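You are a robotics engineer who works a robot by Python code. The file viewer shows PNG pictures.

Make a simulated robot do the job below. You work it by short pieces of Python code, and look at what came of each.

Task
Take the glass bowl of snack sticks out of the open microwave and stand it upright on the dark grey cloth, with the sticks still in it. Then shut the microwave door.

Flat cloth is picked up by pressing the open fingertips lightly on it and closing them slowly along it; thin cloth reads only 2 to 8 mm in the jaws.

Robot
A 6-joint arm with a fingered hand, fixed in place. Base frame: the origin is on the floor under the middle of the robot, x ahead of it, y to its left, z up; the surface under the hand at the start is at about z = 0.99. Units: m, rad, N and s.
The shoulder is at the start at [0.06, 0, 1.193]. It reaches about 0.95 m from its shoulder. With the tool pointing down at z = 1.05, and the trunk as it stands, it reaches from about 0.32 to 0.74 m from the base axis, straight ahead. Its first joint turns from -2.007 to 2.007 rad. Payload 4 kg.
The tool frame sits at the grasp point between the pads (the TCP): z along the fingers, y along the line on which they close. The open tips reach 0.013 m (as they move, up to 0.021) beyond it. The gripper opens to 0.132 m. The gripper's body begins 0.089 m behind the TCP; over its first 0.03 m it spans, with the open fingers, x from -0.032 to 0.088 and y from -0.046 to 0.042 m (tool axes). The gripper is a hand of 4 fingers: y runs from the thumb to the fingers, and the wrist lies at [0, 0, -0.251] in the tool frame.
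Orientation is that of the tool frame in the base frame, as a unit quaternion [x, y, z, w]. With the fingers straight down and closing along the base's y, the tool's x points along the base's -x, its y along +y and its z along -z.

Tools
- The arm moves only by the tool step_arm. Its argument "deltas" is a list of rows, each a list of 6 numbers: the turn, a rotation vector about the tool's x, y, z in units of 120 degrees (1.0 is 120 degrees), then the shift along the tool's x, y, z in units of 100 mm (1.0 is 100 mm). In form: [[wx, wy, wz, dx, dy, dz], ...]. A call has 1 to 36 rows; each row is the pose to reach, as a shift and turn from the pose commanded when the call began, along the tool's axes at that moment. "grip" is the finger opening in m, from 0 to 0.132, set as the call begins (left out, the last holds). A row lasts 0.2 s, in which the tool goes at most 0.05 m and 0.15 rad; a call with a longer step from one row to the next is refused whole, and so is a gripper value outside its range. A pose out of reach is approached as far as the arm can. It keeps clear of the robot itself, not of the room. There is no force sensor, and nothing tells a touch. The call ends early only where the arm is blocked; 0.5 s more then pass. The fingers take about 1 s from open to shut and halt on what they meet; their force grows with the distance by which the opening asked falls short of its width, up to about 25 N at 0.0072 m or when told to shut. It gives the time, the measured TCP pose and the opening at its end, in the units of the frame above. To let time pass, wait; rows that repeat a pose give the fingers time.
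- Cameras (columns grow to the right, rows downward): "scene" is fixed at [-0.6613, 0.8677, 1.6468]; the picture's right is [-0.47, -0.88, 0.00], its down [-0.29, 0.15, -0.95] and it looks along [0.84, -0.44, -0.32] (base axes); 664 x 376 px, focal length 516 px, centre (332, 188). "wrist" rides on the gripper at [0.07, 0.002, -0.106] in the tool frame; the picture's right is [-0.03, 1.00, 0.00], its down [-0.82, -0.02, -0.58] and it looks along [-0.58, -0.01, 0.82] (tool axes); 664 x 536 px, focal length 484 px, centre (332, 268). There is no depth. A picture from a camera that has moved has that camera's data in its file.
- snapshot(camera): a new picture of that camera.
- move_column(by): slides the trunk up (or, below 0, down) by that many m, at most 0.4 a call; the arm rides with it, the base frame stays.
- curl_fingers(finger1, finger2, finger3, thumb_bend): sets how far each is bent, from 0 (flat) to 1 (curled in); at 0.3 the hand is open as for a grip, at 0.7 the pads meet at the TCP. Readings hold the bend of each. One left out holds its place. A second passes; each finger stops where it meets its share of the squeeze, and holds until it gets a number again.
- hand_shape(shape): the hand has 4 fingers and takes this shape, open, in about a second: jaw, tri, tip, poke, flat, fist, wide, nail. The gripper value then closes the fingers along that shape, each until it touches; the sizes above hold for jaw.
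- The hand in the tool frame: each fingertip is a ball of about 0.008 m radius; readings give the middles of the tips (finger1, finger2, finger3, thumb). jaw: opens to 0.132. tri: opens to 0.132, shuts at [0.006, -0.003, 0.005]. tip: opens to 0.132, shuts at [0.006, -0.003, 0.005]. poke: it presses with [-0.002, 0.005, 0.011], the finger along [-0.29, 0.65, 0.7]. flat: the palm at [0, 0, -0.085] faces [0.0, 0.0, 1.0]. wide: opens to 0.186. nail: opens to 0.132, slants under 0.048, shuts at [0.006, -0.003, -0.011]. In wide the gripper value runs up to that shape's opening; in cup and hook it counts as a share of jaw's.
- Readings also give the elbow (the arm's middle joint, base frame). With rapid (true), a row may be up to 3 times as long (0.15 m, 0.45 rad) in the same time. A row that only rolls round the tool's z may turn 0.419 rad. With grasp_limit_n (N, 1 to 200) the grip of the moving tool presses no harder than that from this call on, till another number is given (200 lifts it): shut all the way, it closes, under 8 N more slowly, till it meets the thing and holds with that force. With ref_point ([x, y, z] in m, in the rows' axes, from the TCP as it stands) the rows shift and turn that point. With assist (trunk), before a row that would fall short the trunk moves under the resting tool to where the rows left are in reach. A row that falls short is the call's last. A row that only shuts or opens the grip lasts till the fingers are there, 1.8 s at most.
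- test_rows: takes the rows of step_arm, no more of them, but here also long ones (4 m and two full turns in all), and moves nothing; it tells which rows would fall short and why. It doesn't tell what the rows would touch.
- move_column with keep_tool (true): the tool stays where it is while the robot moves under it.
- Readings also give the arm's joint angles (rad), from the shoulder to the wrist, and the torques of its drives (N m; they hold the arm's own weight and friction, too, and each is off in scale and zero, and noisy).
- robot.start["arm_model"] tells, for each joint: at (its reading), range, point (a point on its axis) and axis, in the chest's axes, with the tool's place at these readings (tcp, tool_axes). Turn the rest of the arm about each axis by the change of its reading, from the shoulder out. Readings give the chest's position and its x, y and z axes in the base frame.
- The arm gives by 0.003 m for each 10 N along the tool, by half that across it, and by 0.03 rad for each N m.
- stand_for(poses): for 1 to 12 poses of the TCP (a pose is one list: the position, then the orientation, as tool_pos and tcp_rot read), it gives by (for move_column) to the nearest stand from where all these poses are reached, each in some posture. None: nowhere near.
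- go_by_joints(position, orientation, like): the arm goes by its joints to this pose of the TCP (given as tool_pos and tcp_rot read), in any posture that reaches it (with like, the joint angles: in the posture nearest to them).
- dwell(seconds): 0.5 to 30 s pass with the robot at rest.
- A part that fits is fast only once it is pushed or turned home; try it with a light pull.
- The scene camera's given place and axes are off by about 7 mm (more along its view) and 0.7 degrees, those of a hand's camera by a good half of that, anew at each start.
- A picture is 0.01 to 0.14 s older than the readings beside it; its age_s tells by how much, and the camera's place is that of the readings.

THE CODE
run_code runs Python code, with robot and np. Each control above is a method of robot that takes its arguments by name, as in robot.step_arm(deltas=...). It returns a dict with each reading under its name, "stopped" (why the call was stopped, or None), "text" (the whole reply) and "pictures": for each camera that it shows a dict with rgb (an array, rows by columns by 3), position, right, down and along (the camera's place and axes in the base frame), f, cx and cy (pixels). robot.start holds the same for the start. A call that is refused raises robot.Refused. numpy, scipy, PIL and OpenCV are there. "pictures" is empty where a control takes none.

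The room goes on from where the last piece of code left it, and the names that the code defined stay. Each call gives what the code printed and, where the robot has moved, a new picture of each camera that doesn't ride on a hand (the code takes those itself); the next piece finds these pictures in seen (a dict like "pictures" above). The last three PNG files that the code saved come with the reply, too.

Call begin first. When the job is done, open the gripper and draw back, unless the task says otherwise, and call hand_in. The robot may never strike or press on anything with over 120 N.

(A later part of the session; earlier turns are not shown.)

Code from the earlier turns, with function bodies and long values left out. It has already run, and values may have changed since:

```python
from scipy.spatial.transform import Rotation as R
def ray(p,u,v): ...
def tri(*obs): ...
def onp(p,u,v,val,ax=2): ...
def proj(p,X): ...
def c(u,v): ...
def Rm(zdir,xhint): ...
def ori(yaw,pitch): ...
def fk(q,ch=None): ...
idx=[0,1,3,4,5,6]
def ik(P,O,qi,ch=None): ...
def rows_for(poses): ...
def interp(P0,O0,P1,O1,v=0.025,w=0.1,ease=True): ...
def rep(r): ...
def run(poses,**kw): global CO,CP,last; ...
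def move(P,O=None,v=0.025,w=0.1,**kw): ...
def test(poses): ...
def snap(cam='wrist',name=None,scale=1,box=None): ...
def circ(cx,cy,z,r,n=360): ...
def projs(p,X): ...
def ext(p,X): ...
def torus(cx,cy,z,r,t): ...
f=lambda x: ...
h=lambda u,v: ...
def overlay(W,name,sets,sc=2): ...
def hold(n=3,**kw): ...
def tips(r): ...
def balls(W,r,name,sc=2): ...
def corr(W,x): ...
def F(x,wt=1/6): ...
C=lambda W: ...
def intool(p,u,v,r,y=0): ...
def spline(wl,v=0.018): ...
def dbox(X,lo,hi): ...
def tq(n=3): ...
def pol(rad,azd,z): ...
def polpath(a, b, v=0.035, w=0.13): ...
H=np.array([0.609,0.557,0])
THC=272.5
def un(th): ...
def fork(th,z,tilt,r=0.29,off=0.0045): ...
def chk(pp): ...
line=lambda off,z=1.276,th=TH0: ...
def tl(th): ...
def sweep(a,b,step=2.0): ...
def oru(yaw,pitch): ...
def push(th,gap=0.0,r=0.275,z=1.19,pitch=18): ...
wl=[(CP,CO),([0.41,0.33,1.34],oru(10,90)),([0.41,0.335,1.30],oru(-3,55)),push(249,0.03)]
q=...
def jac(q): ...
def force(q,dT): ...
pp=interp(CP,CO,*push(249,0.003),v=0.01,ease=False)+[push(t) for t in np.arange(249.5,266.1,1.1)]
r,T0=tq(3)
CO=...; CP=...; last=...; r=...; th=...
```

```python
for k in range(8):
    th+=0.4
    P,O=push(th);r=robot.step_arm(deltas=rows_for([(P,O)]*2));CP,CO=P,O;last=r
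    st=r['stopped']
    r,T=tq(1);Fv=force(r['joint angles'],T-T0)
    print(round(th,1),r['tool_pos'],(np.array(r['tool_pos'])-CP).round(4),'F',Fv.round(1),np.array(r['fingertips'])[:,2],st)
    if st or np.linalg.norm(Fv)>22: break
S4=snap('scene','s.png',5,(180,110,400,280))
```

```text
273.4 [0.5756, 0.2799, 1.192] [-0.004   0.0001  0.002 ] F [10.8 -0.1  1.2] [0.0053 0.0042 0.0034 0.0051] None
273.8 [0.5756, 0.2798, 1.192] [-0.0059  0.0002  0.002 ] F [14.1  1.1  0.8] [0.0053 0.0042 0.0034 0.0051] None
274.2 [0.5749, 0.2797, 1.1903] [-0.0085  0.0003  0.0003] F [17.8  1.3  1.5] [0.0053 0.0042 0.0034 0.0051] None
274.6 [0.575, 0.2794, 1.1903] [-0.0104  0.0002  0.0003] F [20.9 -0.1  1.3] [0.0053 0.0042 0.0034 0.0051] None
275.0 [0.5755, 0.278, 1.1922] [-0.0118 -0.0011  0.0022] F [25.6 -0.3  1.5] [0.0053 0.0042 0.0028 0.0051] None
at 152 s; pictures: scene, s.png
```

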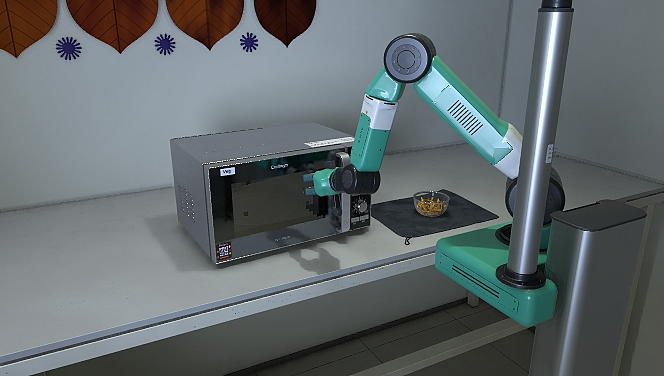

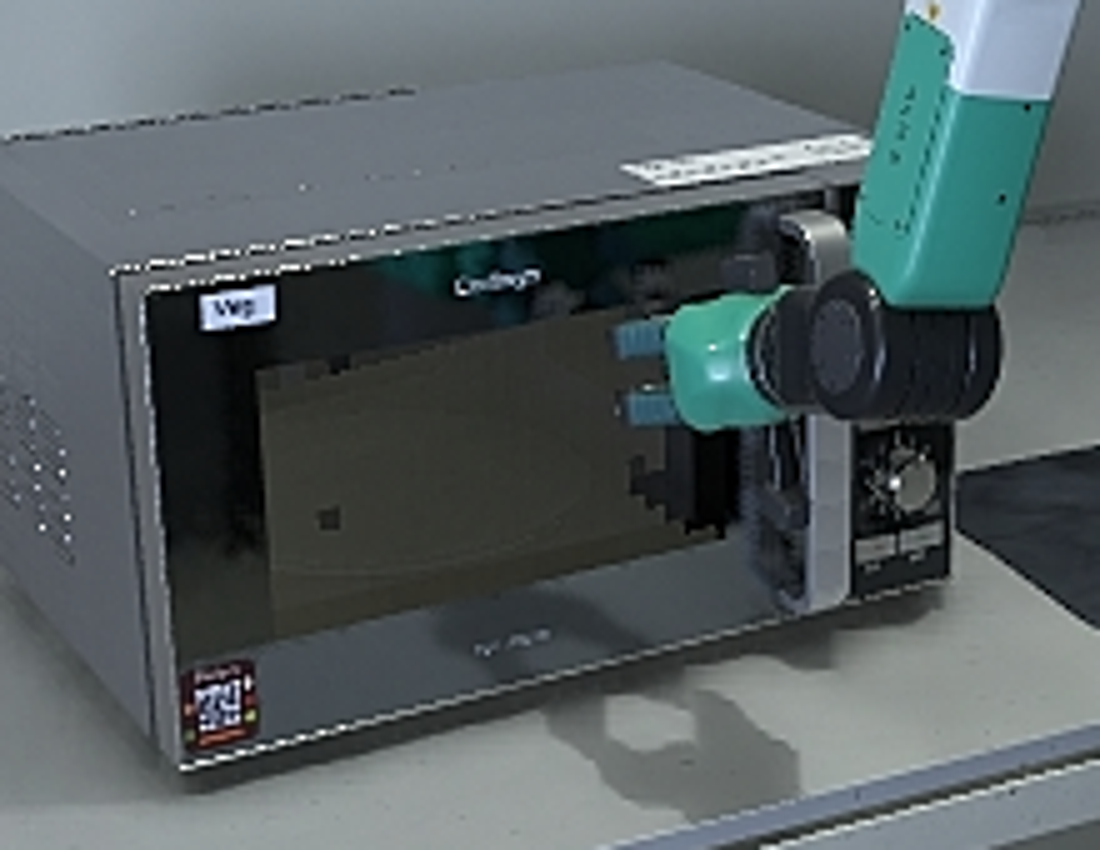

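```python
r=move([0.50,0.28,1.20],oru(0,20),v=0.012)
wl=[(CP,CO),([0.48,0.25,1.31],oru(-2,55)),([0.50,0.22,1.35],oru(2,90)),([0.655,0.16,1.335],oru(2.5,90))]
pp=[]
for a,b in zip(wl[:-1],wl[1:]): pp+=interp(*a,*b,v=0.025,w=0.08,ease=False)
q=np.array(last['joint angles'])
for P,O in pp:
    q,e=ik(P,O,q);assert e<1e-3
print(q,len(pp));chk(pp)
r=run(pp,grip=0.132);r=robot.dwell(seconds=0.5)
W20=snap('wrist','w.png',2)
S5=snap('scene','s.png',4,(150,100,520,360))
```

```text
t 154.2 pos [0.4999, 0.2782, 1.202] err [-0.0001 -0.0018  0.002 ] rot err [ 0.002 -0.001  0.001] w 0.0002 stop None
  q [-0.937, 0.607, 0.0, 2.349, -2.138, 1.117, 1.405] tau [-0.75, -14.48, 0.37, -2.24, -0.13, 1.19, -0.19] chest [-0.0001, 0.0005, 1.2772]
[-0.2628  0.9071  0.      0.4492  0.      1.7854 -1.3517] 23
every row is in reach
t 159.9 pos [0.6587, 0.1611, 1.3382] err [0.0037 0.0011 0.0032] rot err [-0.002  0.002  0.002] w 0.1308 stop None
  q [-0.26, 0.956, 0.0, 0.34, 0.002, 1.847, -1.356] tau [-0.15, -21.65, 0.22, -4.61, -0.03, 0.16, -0.18] chest [0.0015, 0.0006, 1.2785]
at 160 s; pictures: scene, w.png, s.png
```

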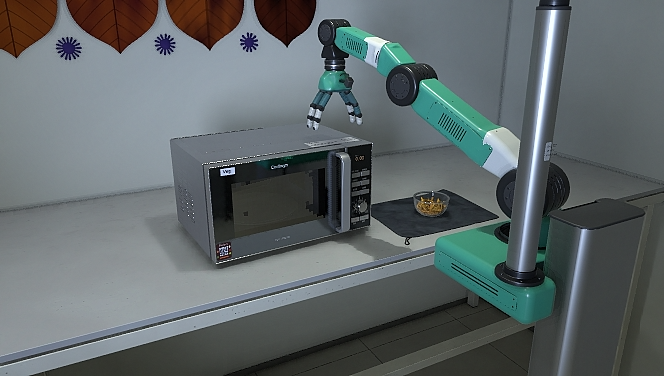

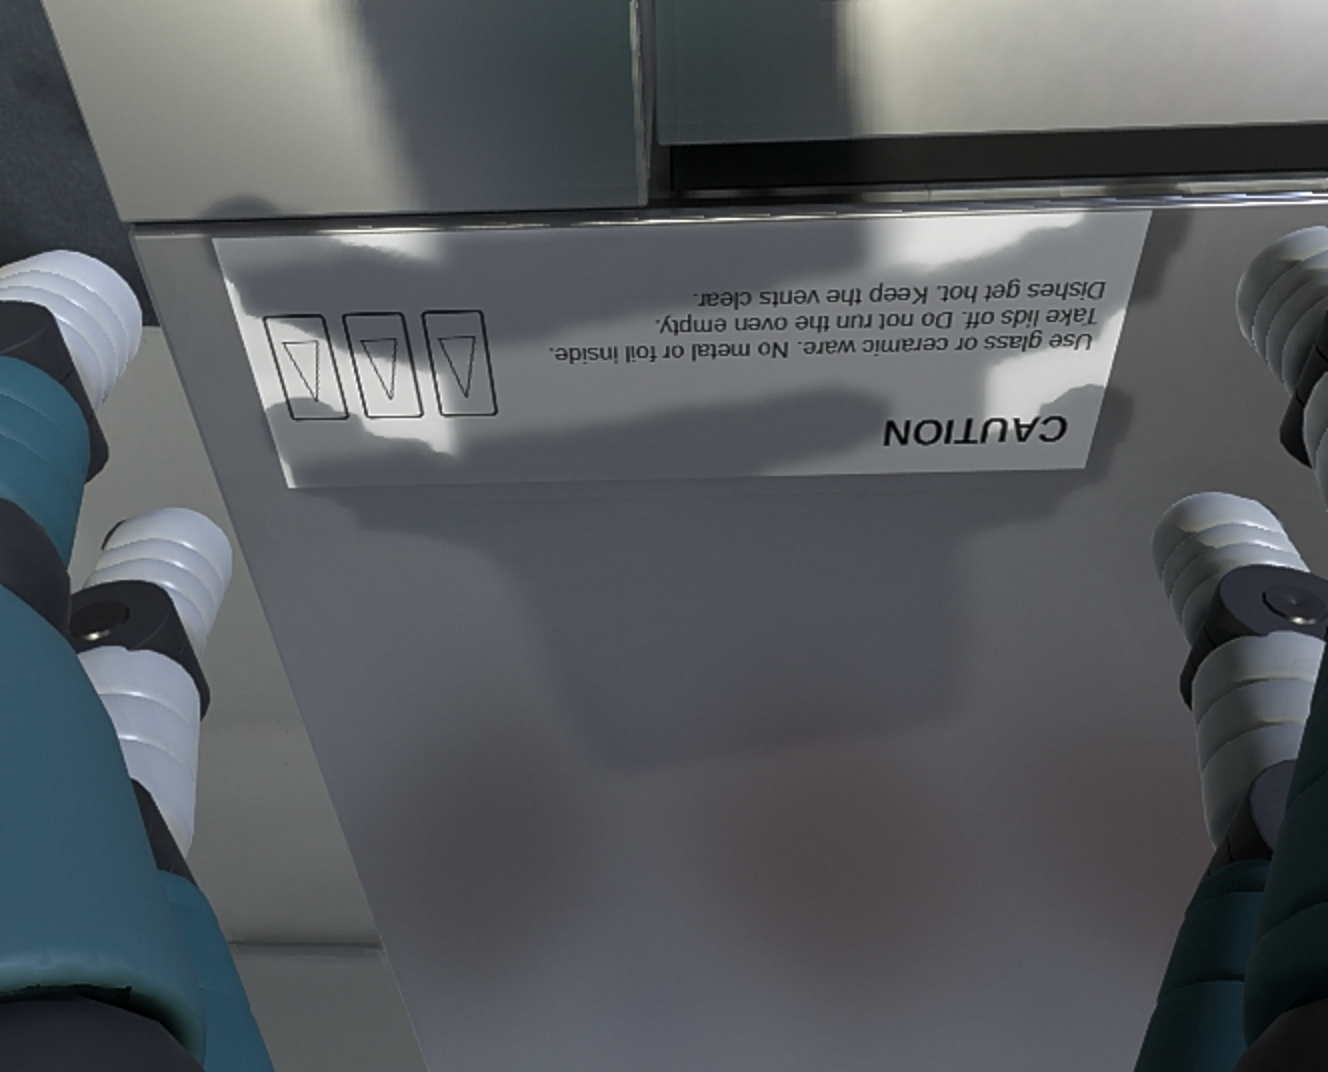

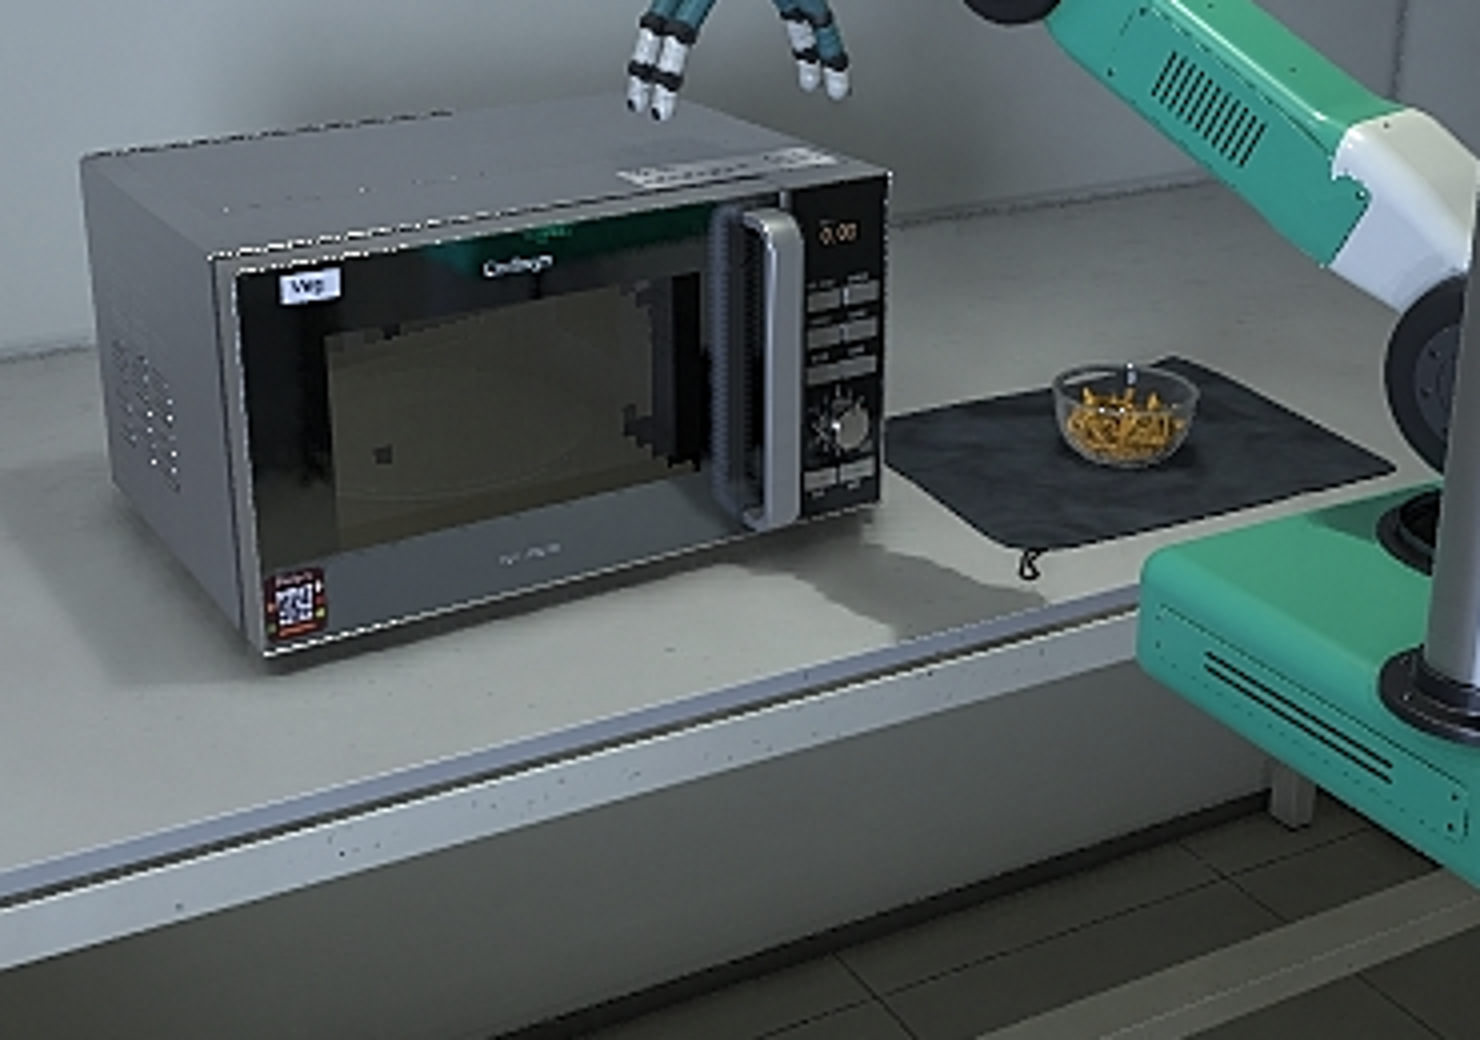

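```python
r=move([0.56,0.18,1.36],v=0.02);r=robot.dwell(seconds=0.5)
W21=snap('wrist','w.png',2)
pp=interp(CP,CO,[0.43,-0.05,1.37],oru(-8,90),v=0.03);chk(pp)
r=run(pp);r=robot.dwell(seconds=3)
W22=snap('wrist','w2.png',1.5)
S6=snap('scene')
print(np.abs(S6['rgb'][160:265,200:370].astype(float)-S5['rgb'][160:265,200:370]).mean())
```

```text
t 162.4 pos [0.56, 0.181, 1.362] err [0.    0.001 0.002] rot err [-0.002  0.002  0.002] w 0.1308 stop None
  q [-0.346, 0.536, 0.0, 1.094, 0.0, 1.513, -1.272] tau [-0.15, -16.46, 0.29, -5.68, 0.01, 0.17, -0.16] chest [0.001, 0.0006, 1.2784]
every row is in reach
t 165.5 pos [0.4325, -0.0498, 1.3711] err [0.0025 0.0002 0.0011] rot err [ 0.     0.002 -0.   ] w 0.1308 stop None
  q [0.134, 0.099, 0.0, 1.73, 0.0, 1.314, -1.566] tau [-0.91, -9.2, 0.38, -5.42, -0.11, 0.16, -0.13] chest [0.0012, 0.0003, 1.2784]
2.699028944911298
at 169 s; pictures: scene, w.png, w2.png
```

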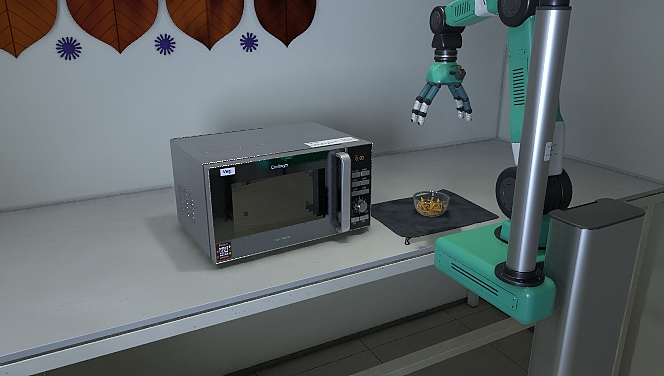

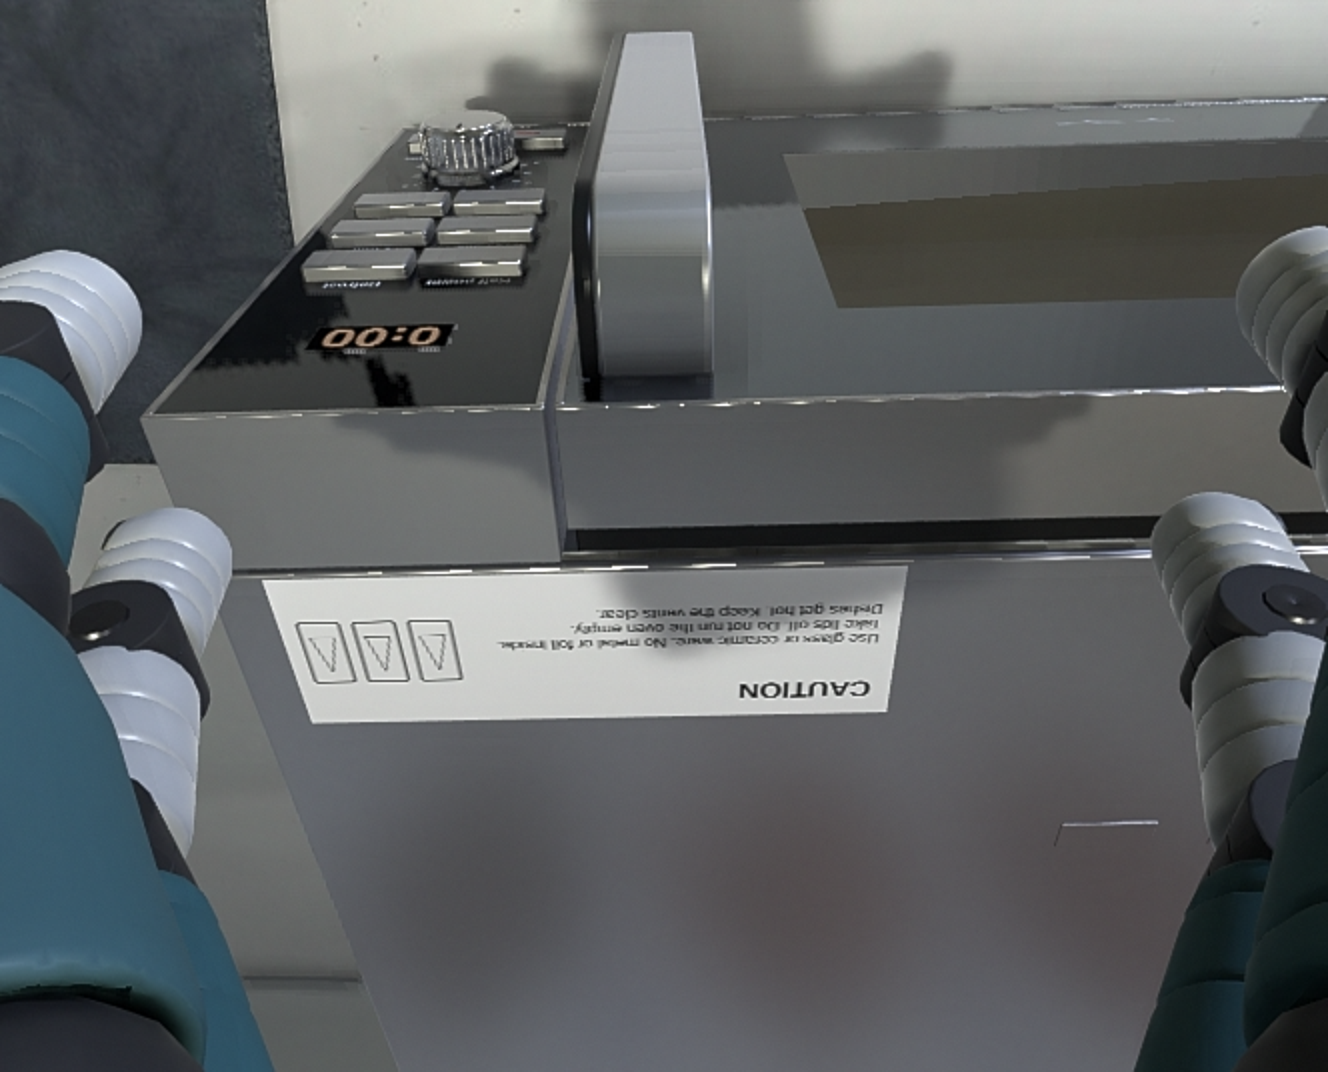

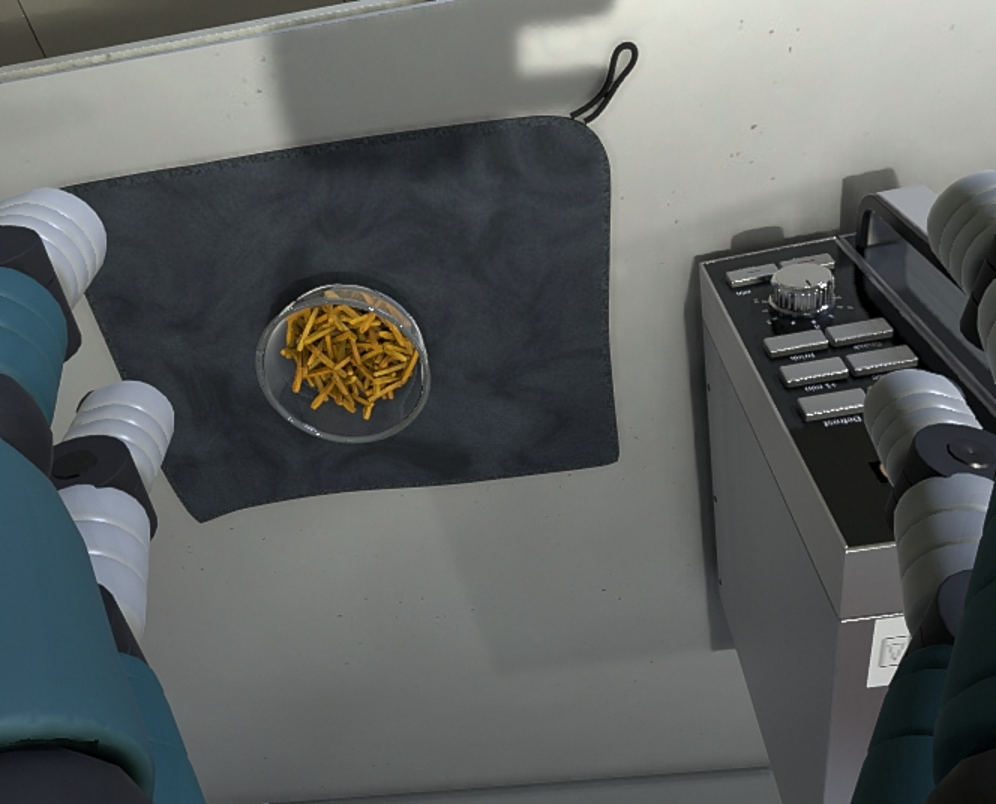

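Request:
hand_in()

```text
Handed in.
```

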